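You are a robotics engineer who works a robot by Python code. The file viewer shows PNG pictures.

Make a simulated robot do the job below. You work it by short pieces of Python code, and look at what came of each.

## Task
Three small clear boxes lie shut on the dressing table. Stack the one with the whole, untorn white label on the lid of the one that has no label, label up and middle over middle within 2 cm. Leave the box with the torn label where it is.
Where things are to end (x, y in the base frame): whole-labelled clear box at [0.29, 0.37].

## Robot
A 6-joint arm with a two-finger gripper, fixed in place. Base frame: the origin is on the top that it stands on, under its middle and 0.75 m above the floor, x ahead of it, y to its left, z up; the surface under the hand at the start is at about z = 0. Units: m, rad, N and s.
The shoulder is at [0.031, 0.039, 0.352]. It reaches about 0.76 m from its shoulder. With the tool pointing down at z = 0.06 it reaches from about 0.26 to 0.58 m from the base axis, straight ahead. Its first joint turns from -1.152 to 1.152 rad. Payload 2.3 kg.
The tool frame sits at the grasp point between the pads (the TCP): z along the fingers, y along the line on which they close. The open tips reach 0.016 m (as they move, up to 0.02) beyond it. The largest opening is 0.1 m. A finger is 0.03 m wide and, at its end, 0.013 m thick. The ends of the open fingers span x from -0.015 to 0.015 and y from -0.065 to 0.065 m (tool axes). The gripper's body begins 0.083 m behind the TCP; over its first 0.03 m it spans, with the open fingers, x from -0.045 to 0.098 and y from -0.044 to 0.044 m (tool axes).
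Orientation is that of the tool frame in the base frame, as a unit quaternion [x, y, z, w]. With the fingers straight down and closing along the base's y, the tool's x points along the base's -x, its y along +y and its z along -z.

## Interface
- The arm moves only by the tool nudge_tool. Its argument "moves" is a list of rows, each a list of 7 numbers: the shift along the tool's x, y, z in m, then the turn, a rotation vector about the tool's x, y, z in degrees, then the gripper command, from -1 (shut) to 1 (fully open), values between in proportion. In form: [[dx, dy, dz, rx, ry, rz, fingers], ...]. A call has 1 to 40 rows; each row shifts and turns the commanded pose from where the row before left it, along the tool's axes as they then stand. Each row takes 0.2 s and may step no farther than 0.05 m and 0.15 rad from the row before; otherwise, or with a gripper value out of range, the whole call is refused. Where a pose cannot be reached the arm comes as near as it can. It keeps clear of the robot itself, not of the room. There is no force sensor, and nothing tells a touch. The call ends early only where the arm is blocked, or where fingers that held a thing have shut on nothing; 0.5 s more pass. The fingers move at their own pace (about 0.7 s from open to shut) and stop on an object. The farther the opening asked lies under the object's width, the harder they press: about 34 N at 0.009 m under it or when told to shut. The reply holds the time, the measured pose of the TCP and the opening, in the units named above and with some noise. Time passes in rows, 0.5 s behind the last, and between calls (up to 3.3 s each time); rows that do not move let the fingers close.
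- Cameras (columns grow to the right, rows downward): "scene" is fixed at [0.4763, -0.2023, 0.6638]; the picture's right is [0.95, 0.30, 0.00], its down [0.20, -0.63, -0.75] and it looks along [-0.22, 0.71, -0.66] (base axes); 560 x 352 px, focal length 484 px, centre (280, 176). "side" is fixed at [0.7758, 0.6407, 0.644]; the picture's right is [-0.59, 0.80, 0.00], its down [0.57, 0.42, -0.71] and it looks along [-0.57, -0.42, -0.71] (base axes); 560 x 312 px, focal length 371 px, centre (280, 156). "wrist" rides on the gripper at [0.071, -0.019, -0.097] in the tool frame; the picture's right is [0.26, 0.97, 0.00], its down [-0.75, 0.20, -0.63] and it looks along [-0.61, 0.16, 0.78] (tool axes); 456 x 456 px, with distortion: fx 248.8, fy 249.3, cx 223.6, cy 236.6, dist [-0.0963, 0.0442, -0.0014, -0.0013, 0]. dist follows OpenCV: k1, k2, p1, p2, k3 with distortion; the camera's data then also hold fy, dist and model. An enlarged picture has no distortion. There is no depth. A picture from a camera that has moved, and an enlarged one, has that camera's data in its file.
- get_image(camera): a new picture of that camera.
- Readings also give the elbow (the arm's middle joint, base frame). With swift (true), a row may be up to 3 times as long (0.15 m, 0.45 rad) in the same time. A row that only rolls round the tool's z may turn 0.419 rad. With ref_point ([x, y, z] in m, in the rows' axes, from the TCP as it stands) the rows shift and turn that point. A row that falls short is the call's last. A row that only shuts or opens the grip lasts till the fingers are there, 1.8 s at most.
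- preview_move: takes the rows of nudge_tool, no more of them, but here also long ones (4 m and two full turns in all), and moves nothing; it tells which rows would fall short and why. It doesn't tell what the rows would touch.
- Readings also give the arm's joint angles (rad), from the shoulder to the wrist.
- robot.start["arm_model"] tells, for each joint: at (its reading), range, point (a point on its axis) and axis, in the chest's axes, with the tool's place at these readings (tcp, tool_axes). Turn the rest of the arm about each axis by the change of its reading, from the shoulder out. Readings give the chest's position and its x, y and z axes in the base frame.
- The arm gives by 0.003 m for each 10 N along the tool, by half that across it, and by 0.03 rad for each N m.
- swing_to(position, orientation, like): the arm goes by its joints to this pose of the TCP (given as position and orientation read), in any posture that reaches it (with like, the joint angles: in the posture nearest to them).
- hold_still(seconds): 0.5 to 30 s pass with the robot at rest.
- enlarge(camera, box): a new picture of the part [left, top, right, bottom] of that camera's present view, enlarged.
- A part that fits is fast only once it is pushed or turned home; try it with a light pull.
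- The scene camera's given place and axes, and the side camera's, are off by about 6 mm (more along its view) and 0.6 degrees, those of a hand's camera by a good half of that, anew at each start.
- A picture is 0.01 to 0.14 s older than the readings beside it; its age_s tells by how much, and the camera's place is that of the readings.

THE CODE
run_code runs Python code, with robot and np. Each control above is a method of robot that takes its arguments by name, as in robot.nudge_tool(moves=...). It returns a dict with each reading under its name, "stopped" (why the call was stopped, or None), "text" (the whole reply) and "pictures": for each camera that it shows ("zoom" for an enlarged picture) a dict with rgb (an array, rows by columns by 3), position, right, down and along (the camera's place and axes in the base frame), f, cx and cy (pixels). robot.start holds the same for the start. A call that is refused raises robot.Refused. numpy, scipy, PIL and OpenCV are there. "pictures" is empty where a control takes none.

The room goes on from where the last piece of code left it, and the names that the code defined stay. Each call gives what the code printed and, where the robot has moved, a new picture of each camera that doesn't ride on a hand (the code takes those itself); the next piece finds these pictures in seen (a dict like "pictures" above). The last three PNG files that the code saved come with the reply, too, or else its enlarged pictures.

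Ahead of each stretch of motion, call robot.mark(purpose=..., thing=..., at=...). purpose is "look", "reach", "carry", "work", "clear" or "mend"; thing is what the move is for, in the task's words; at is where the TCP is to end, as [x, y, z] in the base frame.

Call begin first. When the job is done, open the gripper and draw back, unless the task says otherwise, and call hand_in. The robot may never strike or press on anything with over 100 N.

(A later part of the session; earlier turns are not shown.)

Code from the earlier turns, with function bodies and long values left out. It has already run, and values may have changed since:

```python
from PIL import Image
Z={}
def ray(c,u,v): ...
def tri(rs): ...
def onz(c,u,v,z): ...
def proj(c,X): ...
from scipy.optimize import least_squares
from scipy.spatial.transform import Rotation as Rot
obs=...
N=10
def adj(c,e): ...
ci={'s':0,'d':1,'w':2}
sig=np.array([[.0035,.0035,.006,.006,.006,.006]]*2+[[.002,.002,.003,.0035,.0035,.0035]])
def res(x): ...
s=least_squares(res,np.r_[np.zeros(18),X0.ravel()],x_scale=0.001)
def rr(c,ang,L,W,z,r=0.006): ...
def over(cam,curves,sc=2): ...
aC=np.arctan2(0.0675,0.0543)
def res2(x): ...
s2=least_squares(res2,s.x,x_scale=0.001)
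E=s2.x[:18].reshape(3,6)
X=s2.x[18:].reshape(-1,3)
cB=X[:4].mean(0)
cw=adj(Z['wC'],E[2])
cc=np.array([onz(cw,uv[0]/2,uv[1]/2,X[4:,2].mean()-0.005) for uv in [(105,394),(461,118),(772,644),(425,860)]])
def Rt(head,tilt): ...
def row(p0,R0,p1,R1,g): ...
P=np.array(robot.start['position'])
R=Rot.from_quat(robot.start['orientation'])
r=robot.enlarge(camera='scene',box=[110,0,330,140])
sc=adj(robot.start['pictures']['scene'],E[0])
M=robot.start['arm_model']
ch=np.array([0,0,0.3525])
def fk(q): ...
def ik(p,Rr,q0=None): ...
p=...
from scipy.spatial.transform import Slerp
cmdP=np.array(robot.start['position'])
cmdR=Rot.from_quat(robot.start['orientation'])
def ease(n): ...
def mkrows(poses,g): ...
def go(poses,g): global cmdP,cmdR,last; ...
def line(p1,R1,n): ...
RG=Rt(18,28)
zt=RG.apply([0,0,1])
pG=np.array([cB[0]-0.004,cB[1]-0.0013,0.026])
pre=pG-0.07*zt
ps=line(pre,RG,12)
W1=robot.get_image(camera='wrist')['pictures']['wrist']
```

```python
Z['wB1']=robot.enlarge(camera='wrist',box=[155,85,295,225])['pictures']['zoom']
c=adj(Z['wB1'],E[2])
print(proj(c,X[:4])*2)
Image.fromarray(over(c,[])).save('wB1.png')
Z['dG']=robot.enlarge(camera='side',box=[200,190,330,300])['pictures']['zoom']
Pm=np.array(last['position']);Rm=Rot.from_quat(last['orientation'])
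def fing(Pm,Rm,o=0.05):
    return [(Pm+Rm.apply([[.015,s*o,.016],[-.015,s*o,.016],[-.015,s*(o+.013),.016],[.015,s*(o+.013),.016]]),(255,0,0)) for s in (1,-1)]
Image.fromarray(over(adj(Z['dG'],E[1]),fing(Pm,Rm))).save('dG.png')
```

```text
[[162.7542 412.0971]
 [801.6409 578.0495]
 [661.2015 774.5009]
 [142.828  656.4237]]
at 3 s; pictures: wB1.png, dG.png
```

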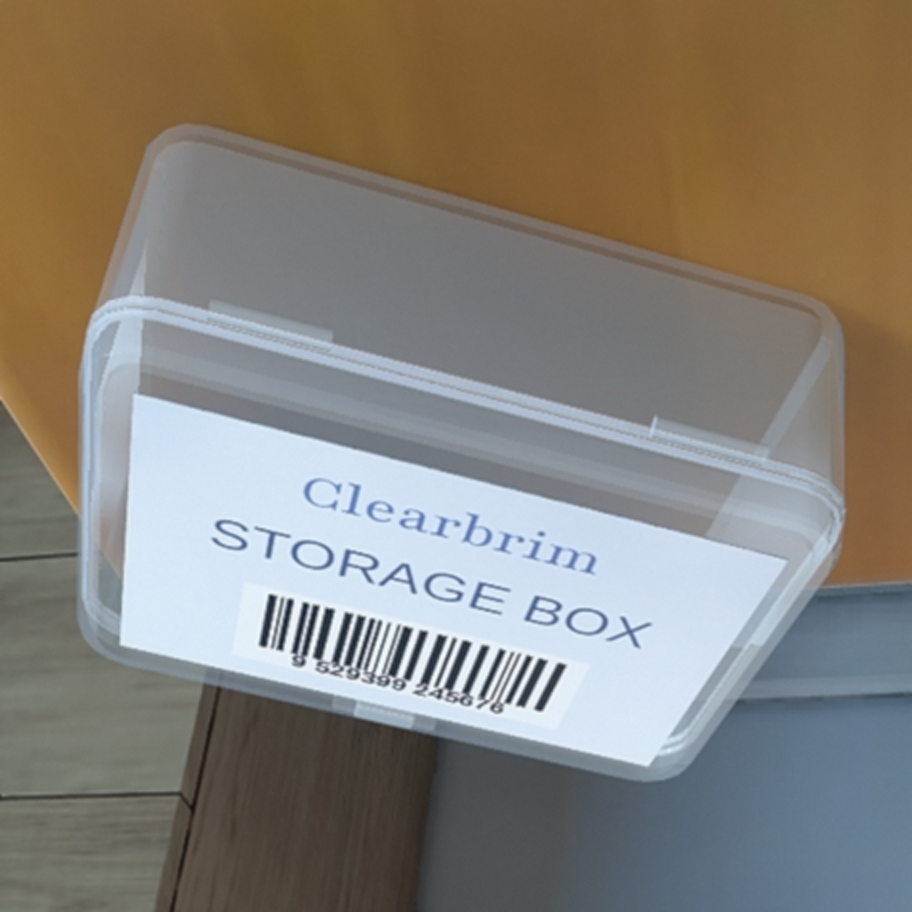

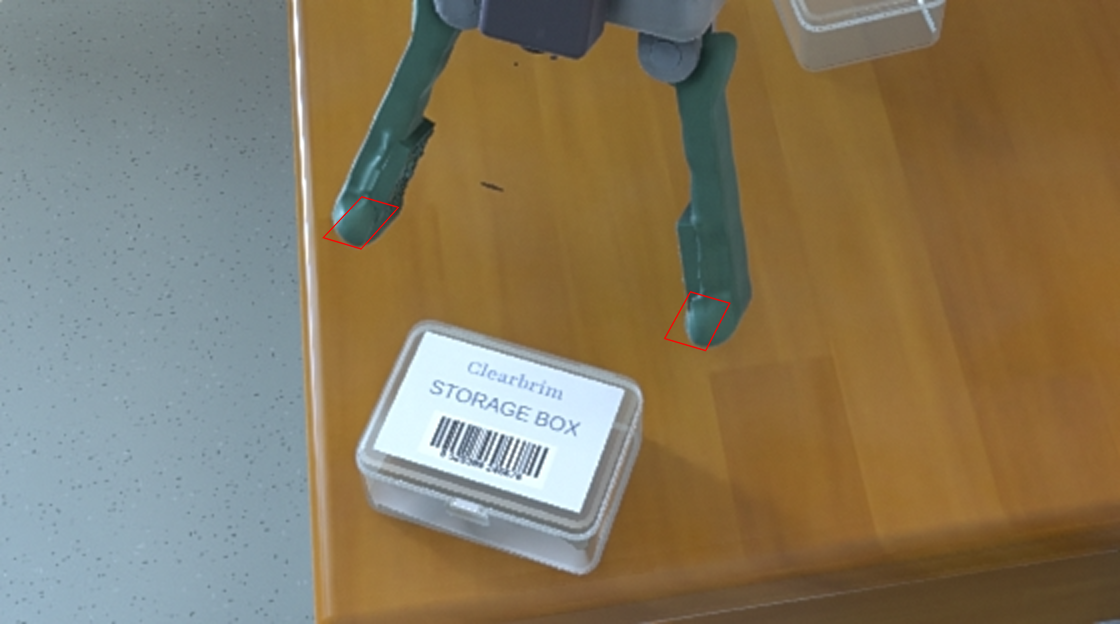

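```python
for i,w in enumerate([(134,393),(785,561),(648,767),(120,645)]): obs.append(('w','wB1',i,np.array(w)/2))
wn=['wB1']
def cams(x):
    E=x[:18].reshape(3,6);D=x[18+3*N:].reshape(-1,6)
    def get(c,n):
        e=E[ci[c]].copy()
        if c=='w': e=e+D[wn.index(n)+1 if n in wn else 0]
        return adj(Z[n],e)
    return get
def res3(x,hs=0.0015):
    E=x[:18].reshape(3,6);X=x[18:18+3*N].reshape(-1,3);D=x[18+3*N:].reshape(-1,6);g=cams(x)
    r=[(proj(g(c,n),X[j])-uv)/0.8 for c,n,j,uv in obs]
    return np.concatenate(r+[(E/sig).ravel(),(D/np.array([.0005]*3+[.002]*3)).ravel(),[(X[:4,2].mean()-0.031)/hs]])
for hs in (1,0.0015):
    s3=least_squares(res3,np.r_[s2.x,np.zeros(12)],x_scale=0.001,args=(hs,))
    E=s3.x[:18].reshape(3,6);X=s3.x[18:18+3*N].reshape(-1,3);print(E,X,s3.cost)
    cB=X[:4].mean(0);v=X[1]-X[0]+X[2]-X[3];aB=np.arctan2(v[1],v[0]);print(cB,np.degrees(aB))
g=cams(s3.x)
cur=[(rr(cB,aB,.080,.0555,cB[2]-.005),(255,0,0)),(rr(cB,aB,.078,.0535,cB[2]-0.031),(0,255,0))]
Image.fromarray(over(g('w','wB1'),cur)).save('wB1.png')
print(RG.inv().apply(cB-cmdP))
```

```text
[[ 0.0011  0.0004  0.014  -0.0001 -0.0069 -0.004 ]
 [-0.0009  0.0008  0.0042  0.0007  0.0026  0.0067]
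 [-0.0012  0.0003 -0.0023 -0.0027 -0.0048  0.0014]] [[0.5195 0.3617 0.0286]
 [0.4985 0.4276 0.0287]
 [0.5403 0.4412 0.0286]
 [0.5616 0.3753 0.0286]
 [0.2567 0.3587 0.0285]
 [0.2667 0.3584 0.0285]
 [0.2799 0.3441 0.0285]
 [0.3125 0.3756 0.0286]
 [0.3169 0.3874 0.0286]
 [0.2998 0.4063 0.0288]] 12.712116169725526
[0.53   0.4015 0.0286] 107.82384413618948
[[ 0.0012 -0.0001  0.0143  0.0004 -0.0067 -0.0041]
 [-0.001   0.0003  0.0046  0.0014  0.0025  0.0067]
 [-0.0015  0.0014 -0.0027 -0.0027 -0.0047  0.0014]] [[0.5193 0.3615 0.0302]
 [0.4984 0.4273 0.0303]
 [0.5401 0.4409 0.0302]
 [0.5614 0.3751 0.0303]
 [0.2571 0.3584 0.0302]
 [0.2671 0.3582 0.0302]
 [0.2802 0.3439 0.0301]
 [0.3128 0.3753 0.0302]
 [0.3172 0.3872 0.0302]
 [0.3001 0.406  0.0305]] 13.108272956339828
[0.5298 0.4012 0.0303] 107.8215324416262
[-0.0056 -0.0029  0.0681]
at 3 s; pictures: wB1.png
```

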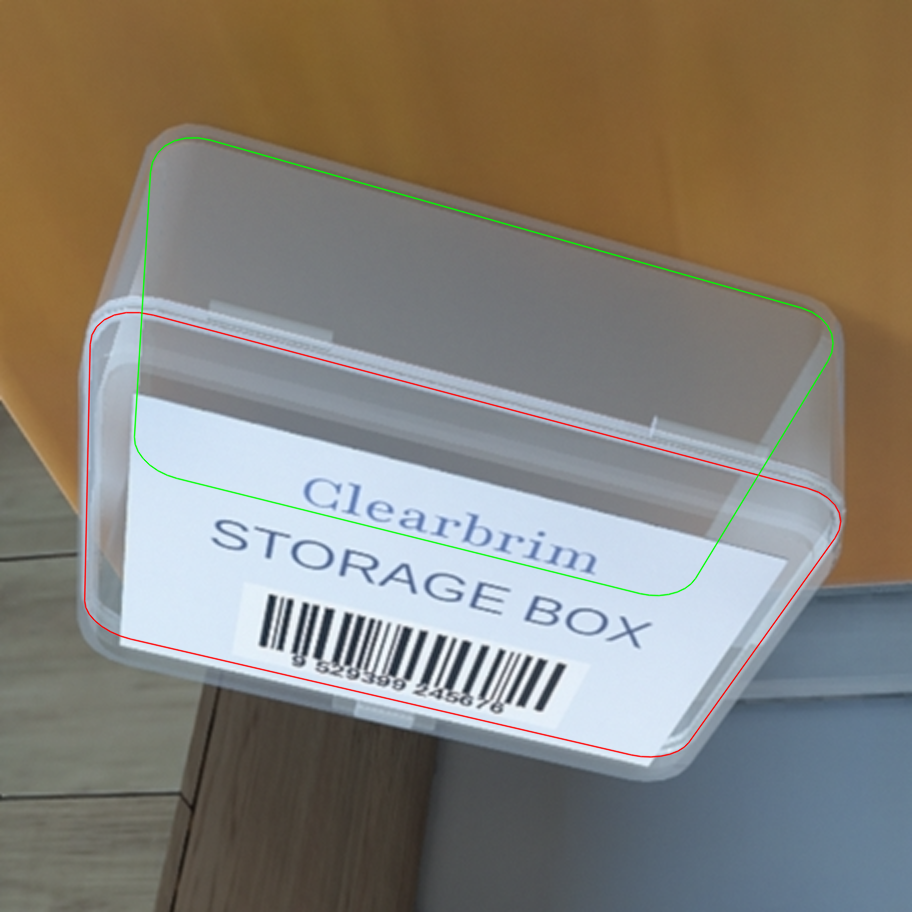

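```python
RG=Rt(17.9,30);pG=np.array([cB[0]+0.0015,cB[1]+0.0005,0.0262])
ps=line(pG,RG,6)
print(robot.preview_move(moves=mkrows(ps,1))['text'],ik(pG,RG))
robot.mark(purpose='reach',thing='whole-labelled clear box',at=[float(v) for v in pG])
go(ps,1)
if last['stopped'] is None and np.linalg.norm(np.array(last['position'])-pG)<0.003:
    Z['wG0']=robot.enlarge(camera='wrist',box=[90,70,370,350])['pictures']['zoom']
    GR=0.40
    go([(pG,RG)],GR)
    Z['wG1']=robot.enlarge(camera='wrist',box=[90,70,370,350])['pictures']['zoom']
    Image.fromarray(np.hstack([over(Z['wG0'],[]),over(Z['wG1'],[])])).save('wG.png')
Z['dG1']=robot.enlarge(camera='side',box=[205,225,305,300])['pictures']['zoom']
Image.fromarray(over(Z['dG1'],[])).save('dG.png')
Z['sG1']=robot.enlarge(camera='scene',box=[380,205,460,280])['pictures']['zoom']
Image.fromarray(over(Z['sG1'],[])).save('sG.png')
```

```text
every row is in reach (array([-0.7093,  1.607 , -0.    ,  0.5149, -0.3712,  0.5617,  0.6665]), np.float64(1.374747555475644e-11))
t: 4.6
position: [0.5305, 0.4002, 0.0259]
orientation: [-0.149, 0.955, 0.04, 0.255]
opening: 0.1
joint angles: [-0.709, 1.602, 0.0, 0.525, -0.377, 0.557, 0.674]
elbow: [0.2619, 0.2259, 0.3156]
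joints allow a turn about the tool's z of: [2.269, -3.665]
chest position: [0.001, 0.0002, 0.3527]
chest axes: [[1.0, 0.0, 0.0], [0.0, 1.0, 0.0], [0.0, 0.0, 1.0]]
err [-0.0008 -0.0015 -0.0003] [0.0586 0.0961 0.1486]
t: 5.1
position: [0.5304, 0.4002, 0.0257]
orientation: [-0.149, 0.955, 0.04, 0.255]
opening: 0.0894
joint angles: [-0.709, 1.602, 0.0, 0.525, -0.377, 0.557, 0.674]
elbow: [0.2619, 0.2259, 0.3156]
joints allow a turn about the tool's z of: [2.269, -3.665]
chest position: [0.001, 0.0002, 0.3527]
chest axes: [[1.0, 0.0, 0.0], [0.0, 1.0, 0.0], [0.0, 0.0, 1.0]]
err [-0.0009 -0.0015 -0.0005] [0.0586 0.0961 0.1486]
at 5 s; pictures: scene, side, wG.png, dG.png, sG.png
```

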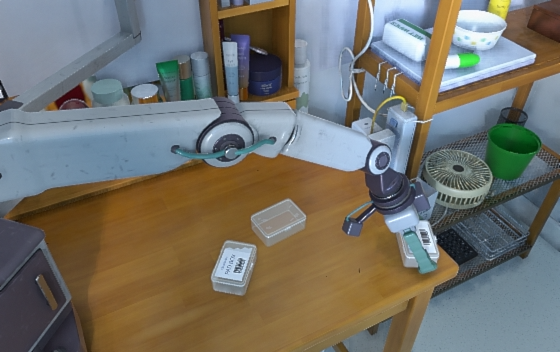

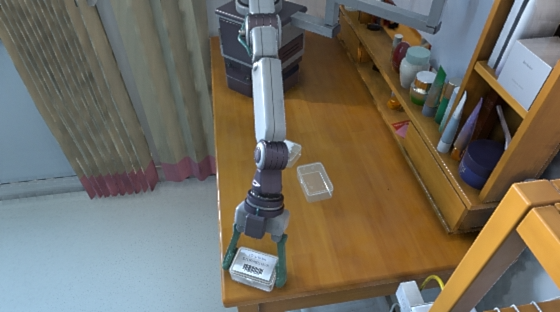

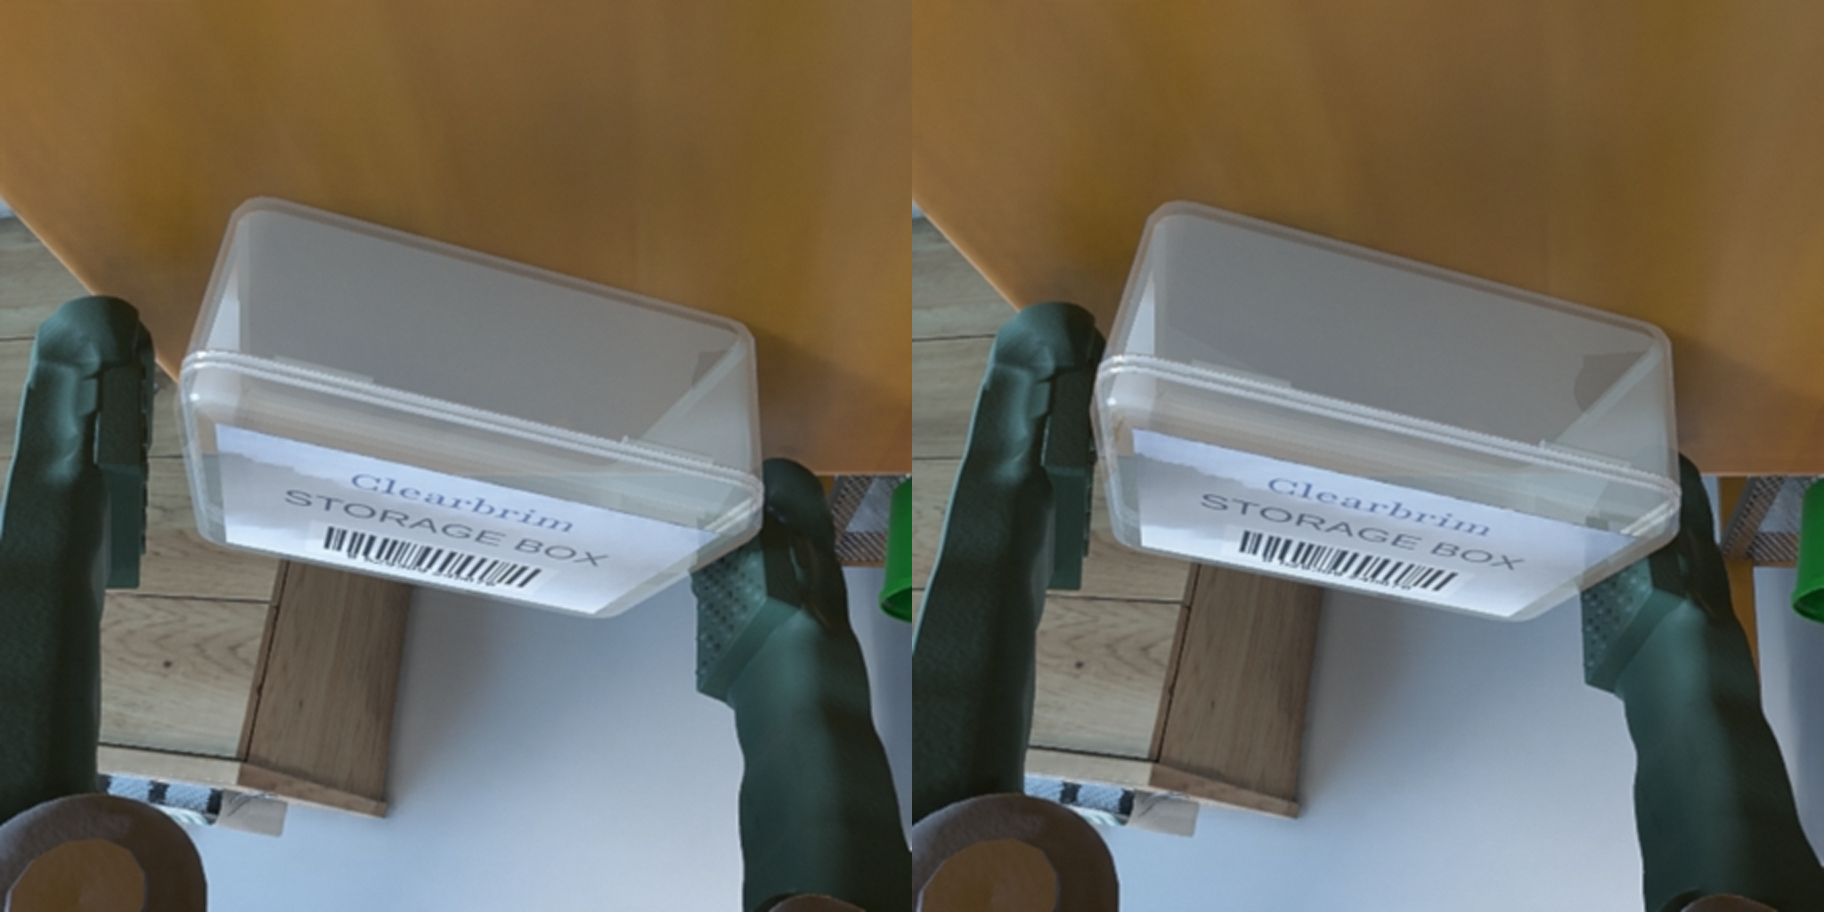

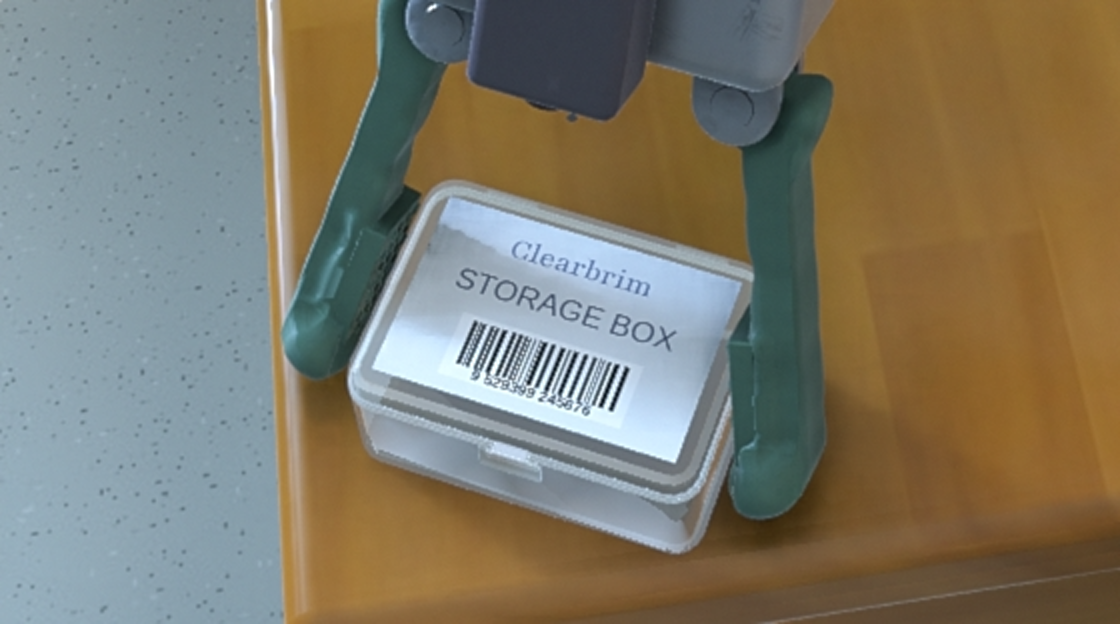

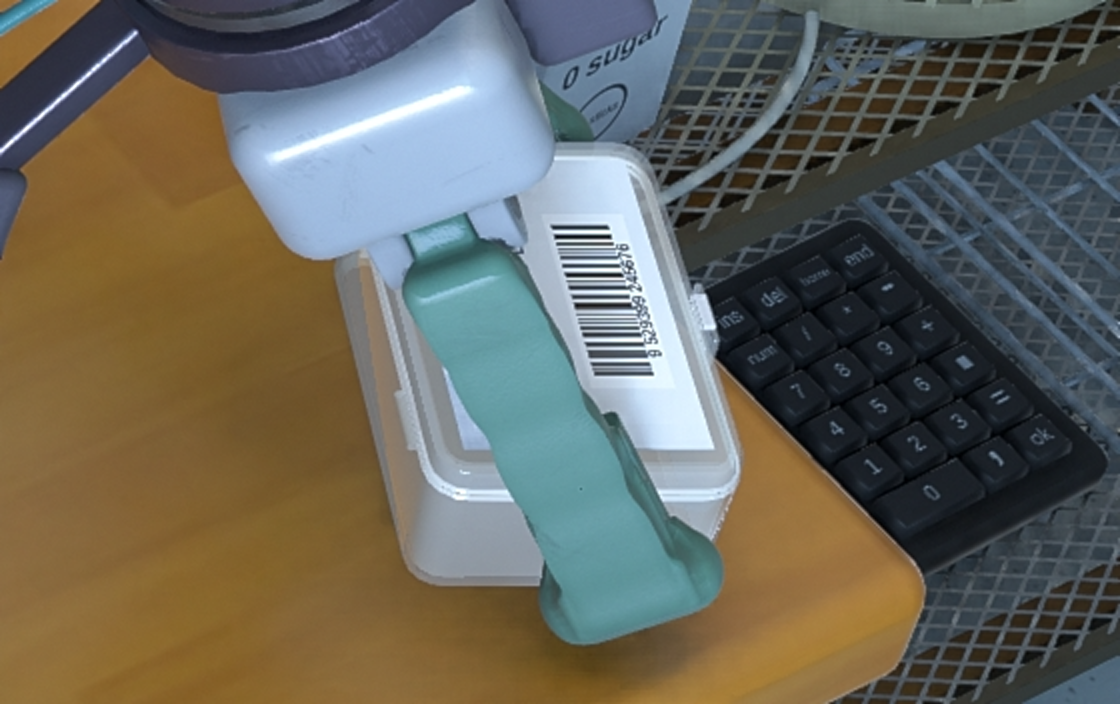

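```python
r=robot.enlarge(camera='wrist',box=[100,150,200,250]);print(r['text'])
Image.fromarray(over(r['pictures']['zoom'],[])).save('wL.png')
r=robot.enlarge(camera='side',box=[215,235,295,292])
Image.fromarray(over(r['pictures']['zoom'],[])).save('dG.png')
cw=g('w','wC')
cc=np.array([onz(cw,uv[0]/2,uv[1]/2,X[4:,2].mean()-0.006) for uv in [(105,394),(461,118),(772,644),(425,860)]]);cC=cc.mean(0);print(cC)
for h in (18,0,-20,-30,-39):
    p=[cC[0],cC[1],0.059]
    print(h,ik(p,Rt(h,30),[-1.1,1.1,0,1.5,-1,.6,2.3]),robot.preview_move(moves=mkrows([(cmdP+[0,0,.05],cmdR),(np.array(p)+[0,0,.03],Rt(h,30)),(p,Rt(h,30))],GR))['text'])
```

```text
4.41 times; it has an f, cx and cy of its own
[0.2878 0.3773 0.0242]
18 (array([-1.0742,  1.0513, -0.    ,  1.9032, -2.0856,  0.4071,  2.8117]), np.float64(1.6125158556680444e-08)) every row is in reach
0 (array([-1.1227,  1.0818, -0.    ,  1.7715, -1.4856,  0.4694,  2.5395]), np.float64(8.295206413706794e-10)) would fall short: row 2, 3 (row 2: joint 1 at its end (1 is at the shoulder); short by 0.005 m and 0.0 rad; no clear posture reaches the last pose from here; it does with the tool turned by [-0.157, 0.192, -0.087] rad about the base axes)
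-20 (array([-1.1448,  1.1356, -0.    ,  1.5811, -0.9973,  0.6354,  2.3766]), np.float64(3.1124476253375108e-09)) would fall short: row 2, 3 (row 2: joint 1 at its end (1 is at the shoulder); short by 0.017 m and 0.052 rad; no clear posture reaches the last pose from here; it does with the tool turned by [-0.087, 0.227, -0.087] rad about the base axes)
-30 (array([-1.1444,  1.17  , -0.    ,  1.4727, -0.828 ,  0.7418,  2.3595]), np.float64(6.71340596459444e-09)) would fall short: row 2, 3 (row 2: joint 1 at its end (1 is at the shoulder); short by 0.019 m and 0.052 rad; no clear posture reaches the last pose from here; it does with the tool turned by [-0.052, 0.244, -0.087] rad about the base axes)
-39 (array([-1.1384,  1.205 ,  0.    ,  1.3693, -0.7055,  0.8442,  2.3706]), np.float64(6.672058696165507e-14)) would fall short: row 2, 3 (row 2: joint 1 at its end (1 is at the shoulder); short by 0.017 m and 0.07 rad; no clear posture reaches the last pose from here; it does with the tool turned by [0.0, 0.244, -0.087] rad about the base axes)
at 5 s; pictures: scene, side, wL.png, dG.png
```

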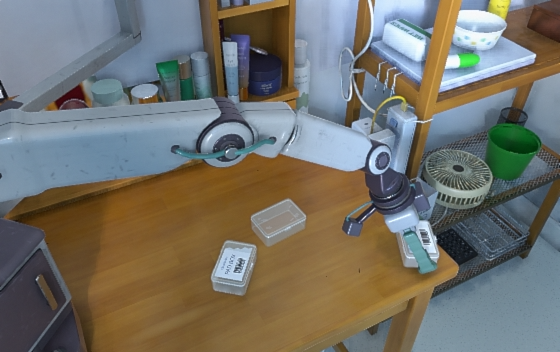

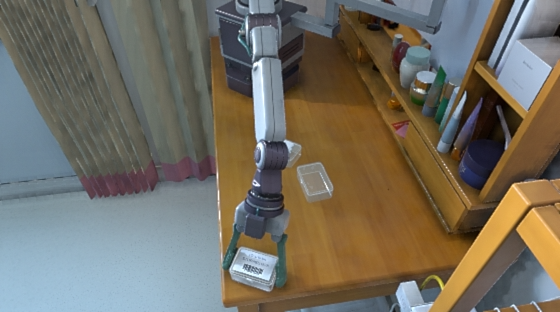

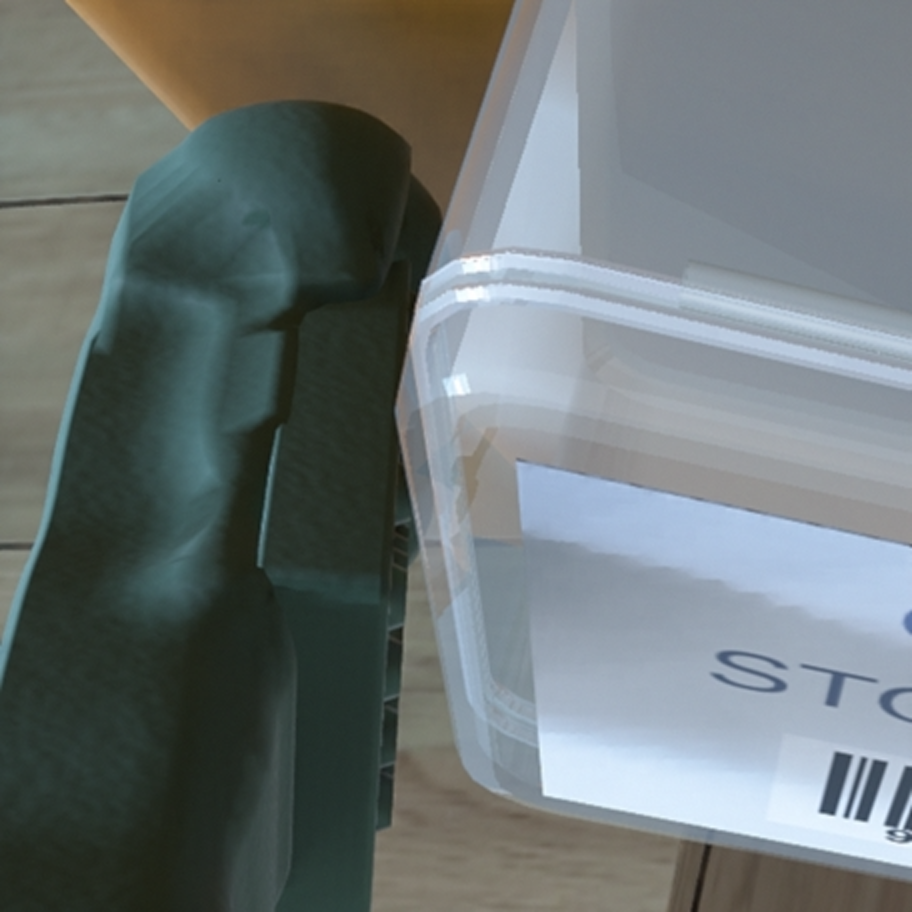

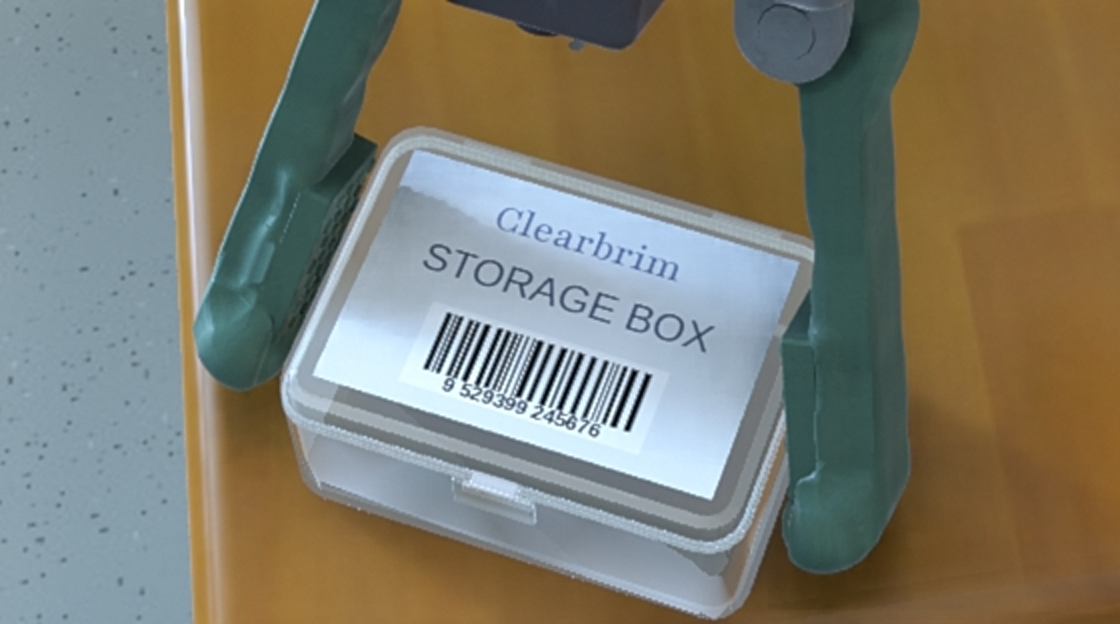

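```python
Pg=np.array(last['position']);Rg=Rot.from_quat(last['orientation'])
off=np.array([cB[0]-0.0003,cB[1]+0.001,0])-np.r_[Pg[:2],0]
pP=np.array([cC[0],cC[1],Pg[2]+0.032])-off
print(off,pP)
q=last['joint angles']
for u in np.linspace(0,1,9):
    q,e=ik(np.r_[(pG+(pP-pG)*u)[:2],0.08],RG,q);print(q)
for d in ([0,0,0.06],[-0.02,-0.006,0.06],[0,0,0.1],[0.02,0,0.12]): print(d,ik(pP+d,RG,q))
robot.mark(purpose='carry',thing='whole-labelled clear box',at=[float(v) for v in pP])
ps=[(pG+np.array([-0.018*u*u,-0.002*u*u,0.025*u]),RG) for u in ease(4)]
go(ps,GR)
Z['wG2']=robot.enlarge(camera='wrist',box=[90,70,370,350])['pictures']['zoom']
Image.fromarray(np.hstack([over(Z['wG1'],[]),over(Z['wG2'],[])])).save('wG.png')
```

```text
[-0.0009  0.002   0.    ] [0.2887 0.3753 0.0577]
[-0.7093  1.4153 -0.      0.7214 -0.38    0.5479  0.6768]
[-0.7411  1.2996 -0.      1.0007 -0.5452  0.4122  0.8841]
[-0.776   1.2195  0.      1.2038 -0.7642  0.3289  1.1453]
[-0.8142  1.1572  0.      1.3702 -1.0411  0.2824  1.4668]
[-0.8562  1.1068 -0.      1.5131 -1.3407  0.2689  1.8148]
[-0.9023  1.0654 -0.      1.6387 -1.6047  0.2821  2.1315]
[-0.9531  1.0315  0.      1.7502 -1.8012  0.3121  2.3859]
[-1.0089  1.004  -0.      1.8495 -1.9332  0.3502  2.5813]
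[-1.0701  0.9821  0.      1.9377 -2.0155  0.3906  2.7332]
[0, 0, 0.06] (array([-1.0701,  0.862 , -0.    ,  1.9741, -1.8158,  0.3622,  2.5186]), np.float64(4.13236988889803e-15))
[-0.02, -0.006, 0.06] (array([-1.1091,  0.843 ,  0.    ,  2.0428, -1.892 ,  0.3864,  2.6407]), np.float64(1.1138820917365498e-08))
[0, 0, 0.1] (array([-1.0702,  0.7392, -0.    ,  1.9911, -1.532 ,  0.3511,  2.216 ]), np.float64(1.2782033559586386e-09))
[0.02, 0, 0.12] (array([-1.0264,  0.6995, -0.    ,  1.9429, -1.3229,  0.3445,  1.9518]), np.float64(2.669669778076726e-13))
t: 6.4
position: [0.514, 0.4, 0.0522]
orientation: [-0.149, 0.955, 0.04, 0.255]
opening: 0.0894
joint angles: [-0.728, 1.422, 0.0, 0.834, -0.492, 0.445, 0.819]
elbow: [0.2572, 0.2304, 0.3703]
joints allow a turn about the tool's z of: [2.094, -3.84]
chest position: [0.001, 0.0002, 0.3527]
chest axes: [[1.0, 0.0, 0.0], [0.0, 1.0, 0.0], [0.0, 0.0, 1.0]]
err [0.0007 0.0003 0.001 ] [0.0586 0.0961 0.1486]
at 6 s; pictures: scene, side, wG.png
```

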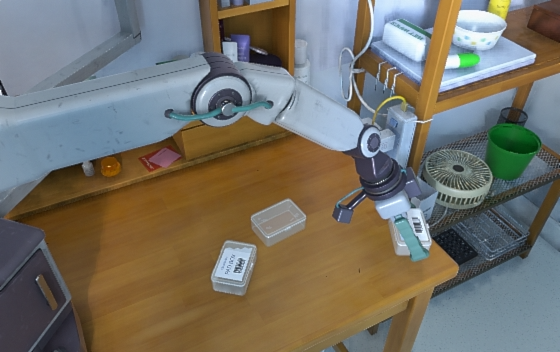

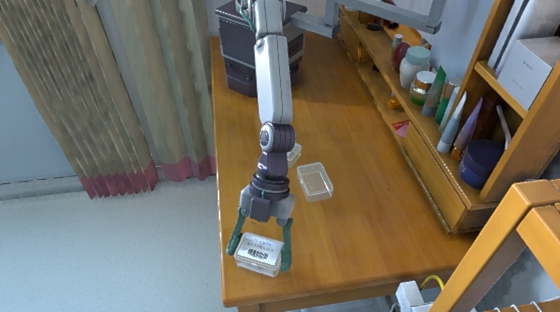

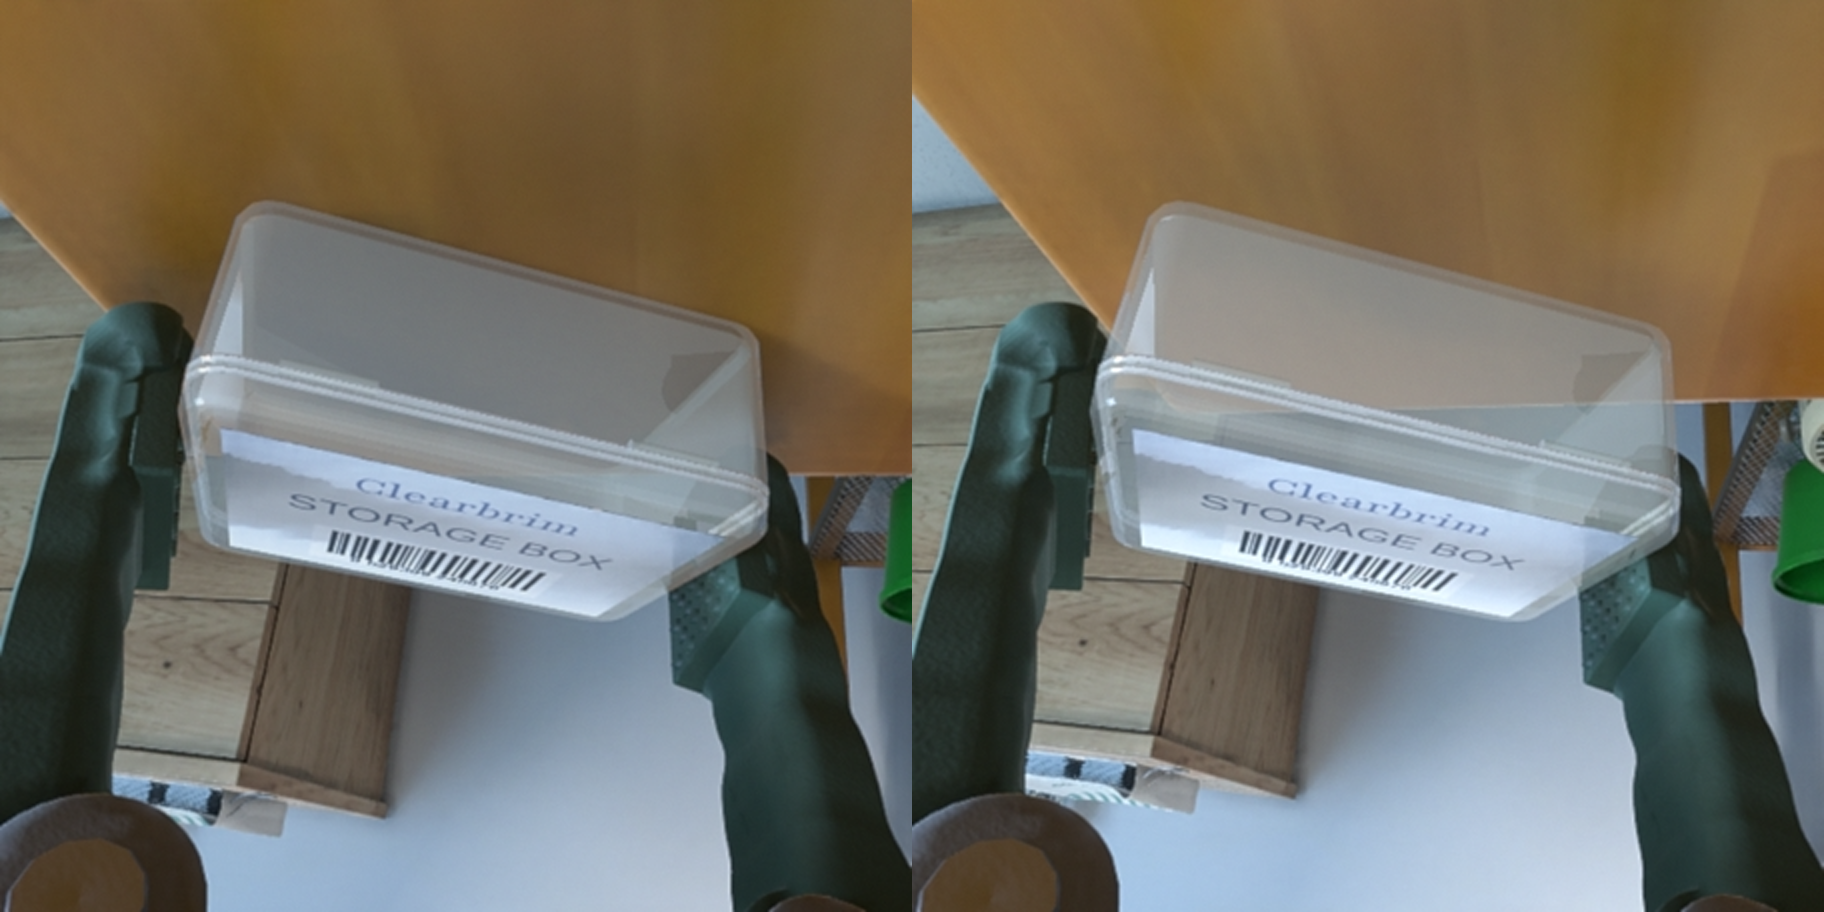

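```python
hov=pP+[0,0,0.016]
B4=np.array([cmdP,cmdP+[-0.05,-0.005,0.045],hov+[0.02,0.002,0.03],hov])
def bez(B,u): return (1-u)**3*B[0]+3*u*(1-u)**2*B[1]+3*u*u*(1-u)*B[2]+u**3*B[3]
n=16
us=0.7*np.arange(1,n+1)/n+0.3*ease(n)
ps=[(bez(B4,u),RG) for u in us]
print(np.array([p for p,_ in ps]))
t=robot.preview_move(moves=mkrows(ps,GR))['text'];print(t)
assert 'every row' in t
robot.mark(purpose='carry',thing='whole-labelled clear box',at=[float(v) for v in pP])
go(ps,GR)
Z['wH']=robot.enlarge(camera='wrist',box=[90,10,370,290])['pictures']['zoom']
Z['sH']=robot.enlarge(camera='scene',box=[228,160,328,255])['pictures']['zoom']
Z['dH']=robot.enlarge(camera='side',box=[265,130,365,210])['pictures']['zoom']
for k in ('wH','sH','dH'): Image.fromarray(over(Z[k],[])).save(k+'.png')
```

```text
[[0.5056 0.3989 0.0573]
 [0.4953 0.3979 0.0636]
 [0.4825 0.3965 0.0698]
 [0.4672 0.3949 0.0756]
 [0.4497 0.393  0.0808]
 [0.4305 0.3909 0.0851]
 [0.4103 0.3886 0.0884]
 [0.3898 0.3864 0.0906]
 [0.3697 0.3841 0.0916]
 [0.3508 0.382  0.0915]
 [0.3339 0.3802 0.0903]
 [0.3193 0.3786 0.0881]
 [0.3075 0.3773 0.0852]
 [0.2986 0.3763 0.0816]
 [0.2924 0.3756 0.0777]
 [0.2887 0.3753 0.0737]]
every row is in reach
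t: 9.9
position: [0.2878, 0.3748, 0.0732]
orientation: [-0.15, 0.954, 0.041, 0.255]
opening: 0.0894
joint angles: [-1.072, 1.002, 0.0, 1.93, -2.037, 0.398, 2.759]
elbow: [0.1477, 0.2751, 0.4892]
joints allow a turn about the tool's z of: [0.175, -5.76]
chest position: [0.001, 0.0002, 0.3527]
chest axes: [[1.0, 0.0, 0.0], [0.0, 1.0, 0.0], [0.0, 0.0, 1.0]]
err [-0.0009 -0.0005 -0.0005] [-0.0847  0.0543  0.0515]
at 10 s; pictures: scene, side, wH.png, sH.png, dH.png
```

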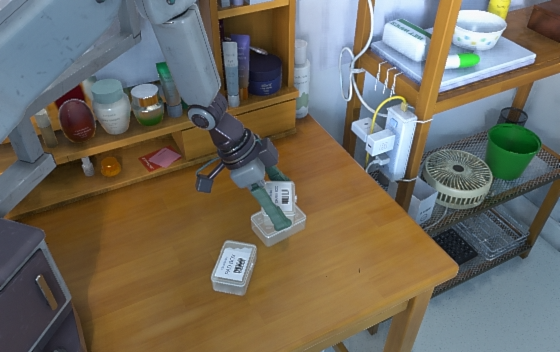

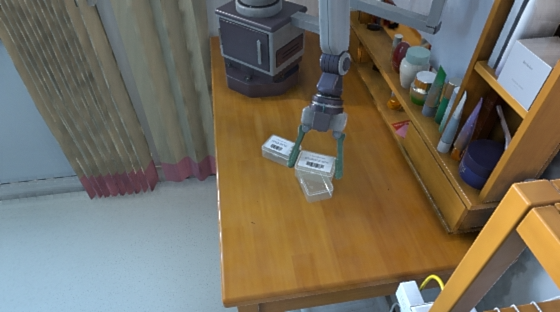

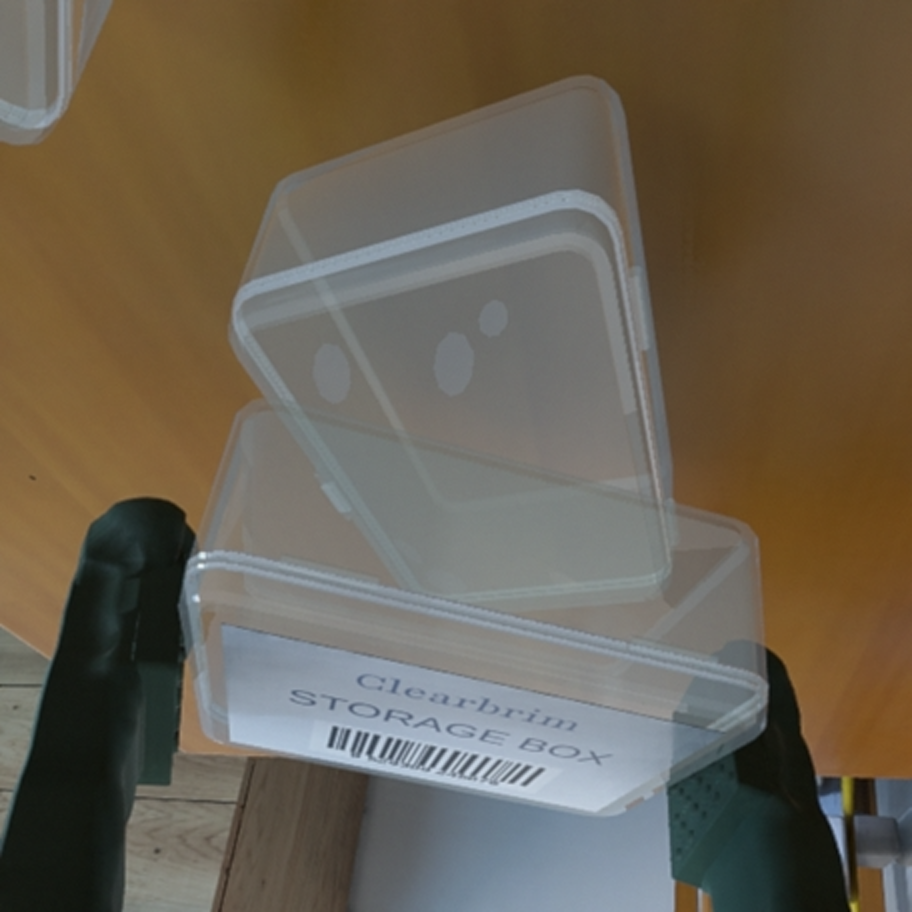

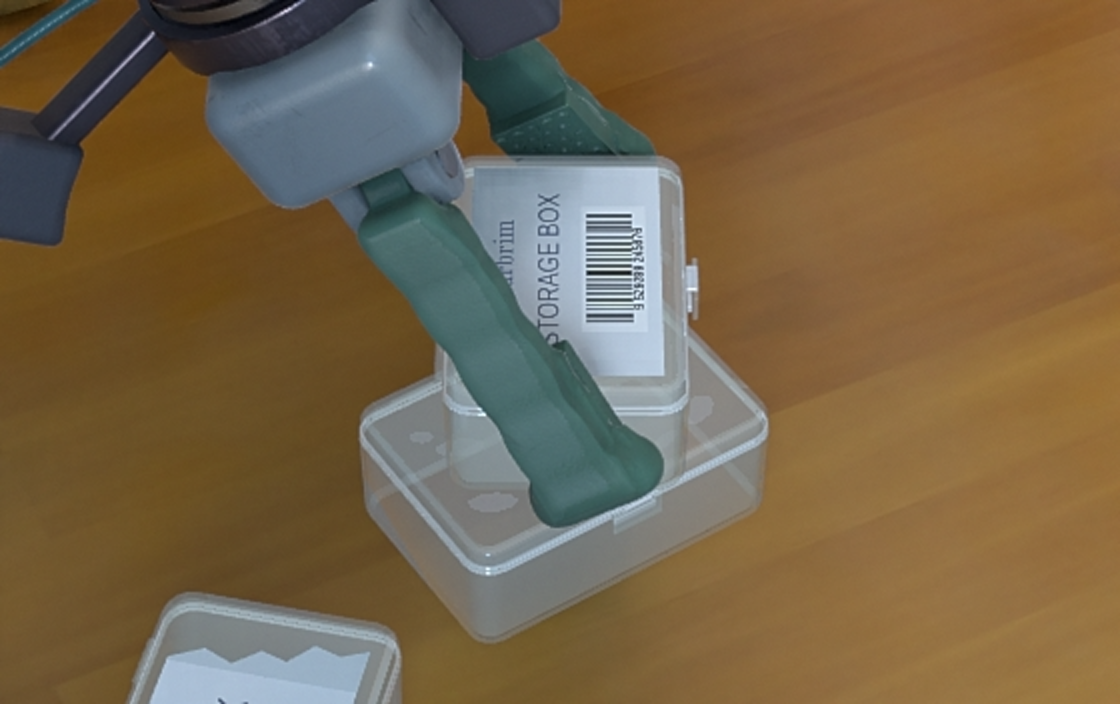

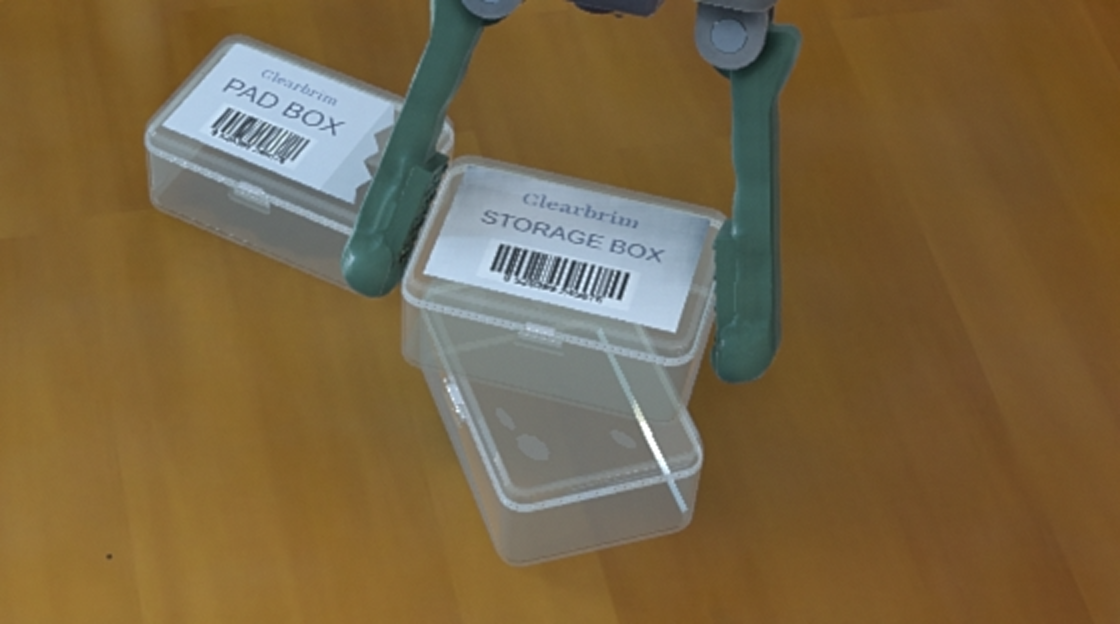

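```python
for i,w in enumerate([(493,318),(453,364),(332,374)]): obs.append(('w','wH',4+i,np.array(w)/2))
for i,w in enumerate([(221,624),(724,732),(597,811),(229,741)]): obs.append(('w','wH',10+i,np.array(w)/2))
for i,w in enumerate([(466,165),(711,220),(676,333),(423,274)]): obs.append(('d','dH',10+i,np.array(w)/2))
for i,w in enumerate([(475,168),(659,167),(665,376)]): obs.append(('s','sH',11+i,np.array(w)/2))
N=14;wn=['wB1','wH']
Ph=np.array(last['position'])
x0=np.r_[E.ravel(),X.ravel(),(X[:4]+Ph-Pg).ravel(),np.zeros(18)]
s4=least_squares(res3,x0,x_scale=0.001)
E=s4.x[:18].reshape(3,6);X=s4.x[18:18+3*N].reshape(-1,3);print(E,X,s4.cost)
g=cams(s4.x);cw=g('w','wC');zC=X[4:10,2].mean()
cC=np.array([onz(cw,uv[0]/2,uv[1]/2,zC-0.006) for uv in [(105,394),(461,118),(772,644),(425,860)]]).mean(0)
cH=X[10:].mean(0);print('C',cC,zC,'held',cH,'B0',X[:4].mean(0),'pred',X[:4].mean(0)+Ph-Pg)
cur=[(rr(cH,aB,.081,.057,cH[2]-.006),(255,0,0)),(rr(cH,aB,.079,.055,cH[2]-0.032),(0,255,0)),(rr(cC,aC,.086,.060,zC-.006),(255,0,0)),(rr(cC,aC,.084,.058,zC-.032),(0,255,0))]
for k in ('wH','sH'): Image.fromarray(over(g(k[0],k),cur)).save(k+'.png')
```

```text
[[ 0.0012 -0.0007  0.0145 -0.0003 -0.0064 -0.0043]
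 [-0.0008  0.0008  0.0049  0.0019  0.0019  0.0072]
 [-0.0015  0.0015 -0.0025 -0.0028 -0.0048  0.0016]] [[0.5196 0.3615 0.0304]
 [0.4986 0.4272 0.0305]
 [0.5403 0.4408 0.0305]
 [0.5616 0.3751 0.0305]
 [0.2575 0.3583 0.0304]
 [0.2674 0.358  0.0304]
 [0.2805 0.3438 0.0304]
 [0.3131 0.3752 0.0304]
 [0.3175 0.3871 0.0304]
 [0.3004 0.4059 0.0306]
 [0.2779 0.3369 0.0789]
 [0.2566 0.4027 0.0786]
 [0.2984 0.4165 0.0787]
 [0.3199 0.3503 0.0789]] 14.28747602105669
C [0.2882 0.3772 0.0244] 0.030442965571969197 held [0.2882 0.3766 0.0788] B0 [0.53   0.4012 0.0305] pred [0.2874 0.3758 0.078 ]
at 10 s; pictures: wH.png, sH.png
```

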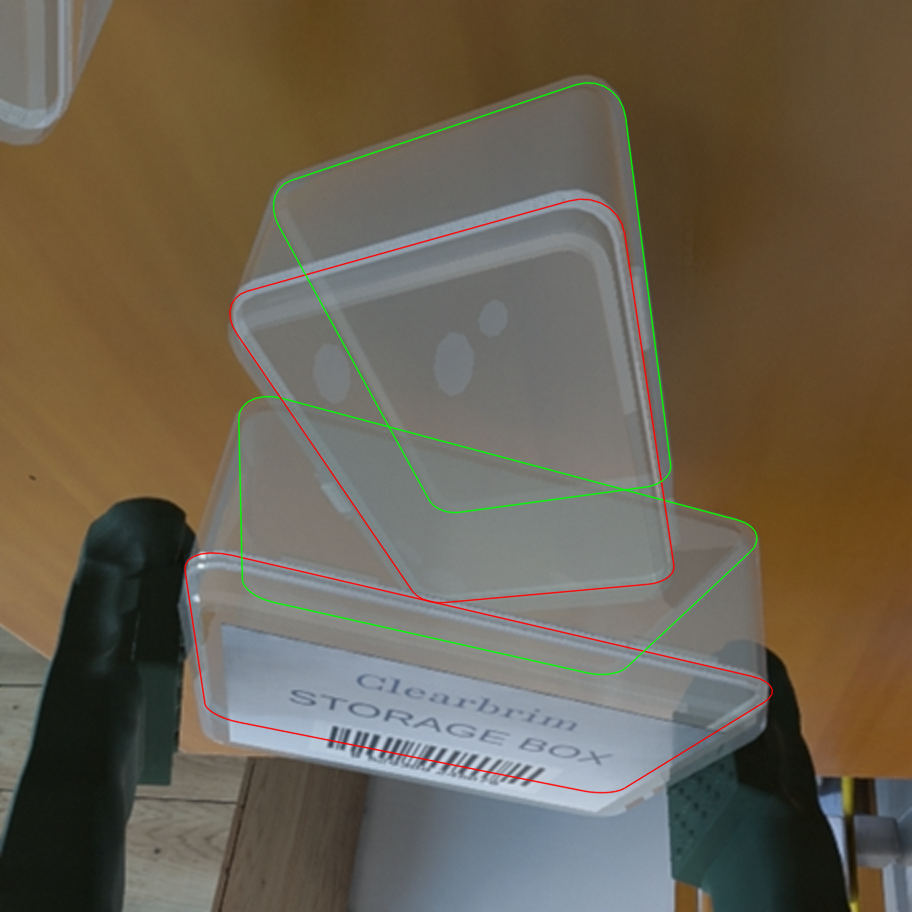

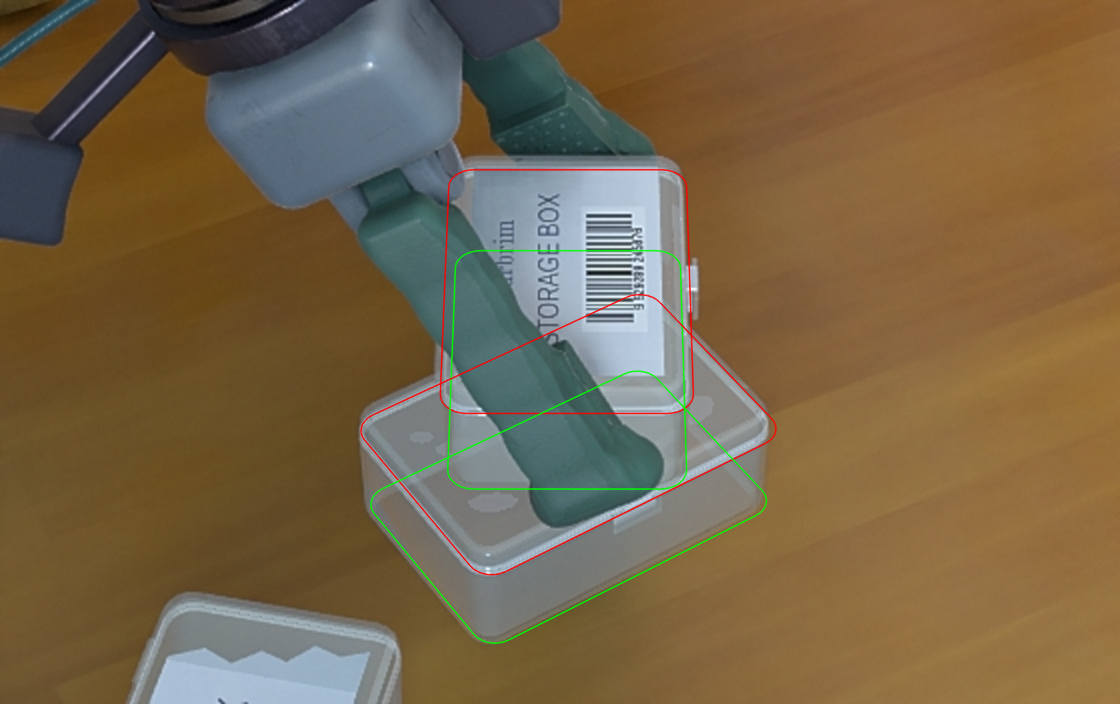

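```python
pP=cmdP+[-0.0003,0,-0.0168]
robot.mark(purpose='carry',thing='whole-labelled clear box',at=[float(v) for v in pP])
go(line(pP,RG,4),GR)
Z['wP']=robot.enlarge(camera='wrist',box=[90,10,370,290])['pictures']['zoom']
Z['sP']=robot.enlarge(camera='scene',box=[228,160,328,255])['pictures']['zoom']
Z['dP']=robot.enlarge(camera='side',box=[265,130,365,210])['pictures']['zoom']
for k in ('wP','sP','dP'): Image.fromarray(over(Z[k],[])).save(k+'.png')
```

```text
t: 11.0
position: [0.2886, 0.3753, 0.0589]
orientation: [-0.148, 0.954, 0.04, 0.256]
opening: 0.0894
joint angles: [-1.072, 1.051, 0.0, 1.906, -2.091, 0.41, 2.819]
elbow: [0.1538, 0.28, 0.4771]
joints allow a turn about the tool's z of: [0.175, -5.76]
chest position: [0.001, 0.0002, 0.3527]
chest axes: [[1.0, 0.0, 0.0], [0.0, 1.0, 0.0001], [0.0, -0.0001, 1.0]]
err [0.0002 0.     0.002 ] [ 0.1005 -0.0471  0.2363]
at 11 s; pictures: scene, side, wP.png, sP.png, dP.png
```

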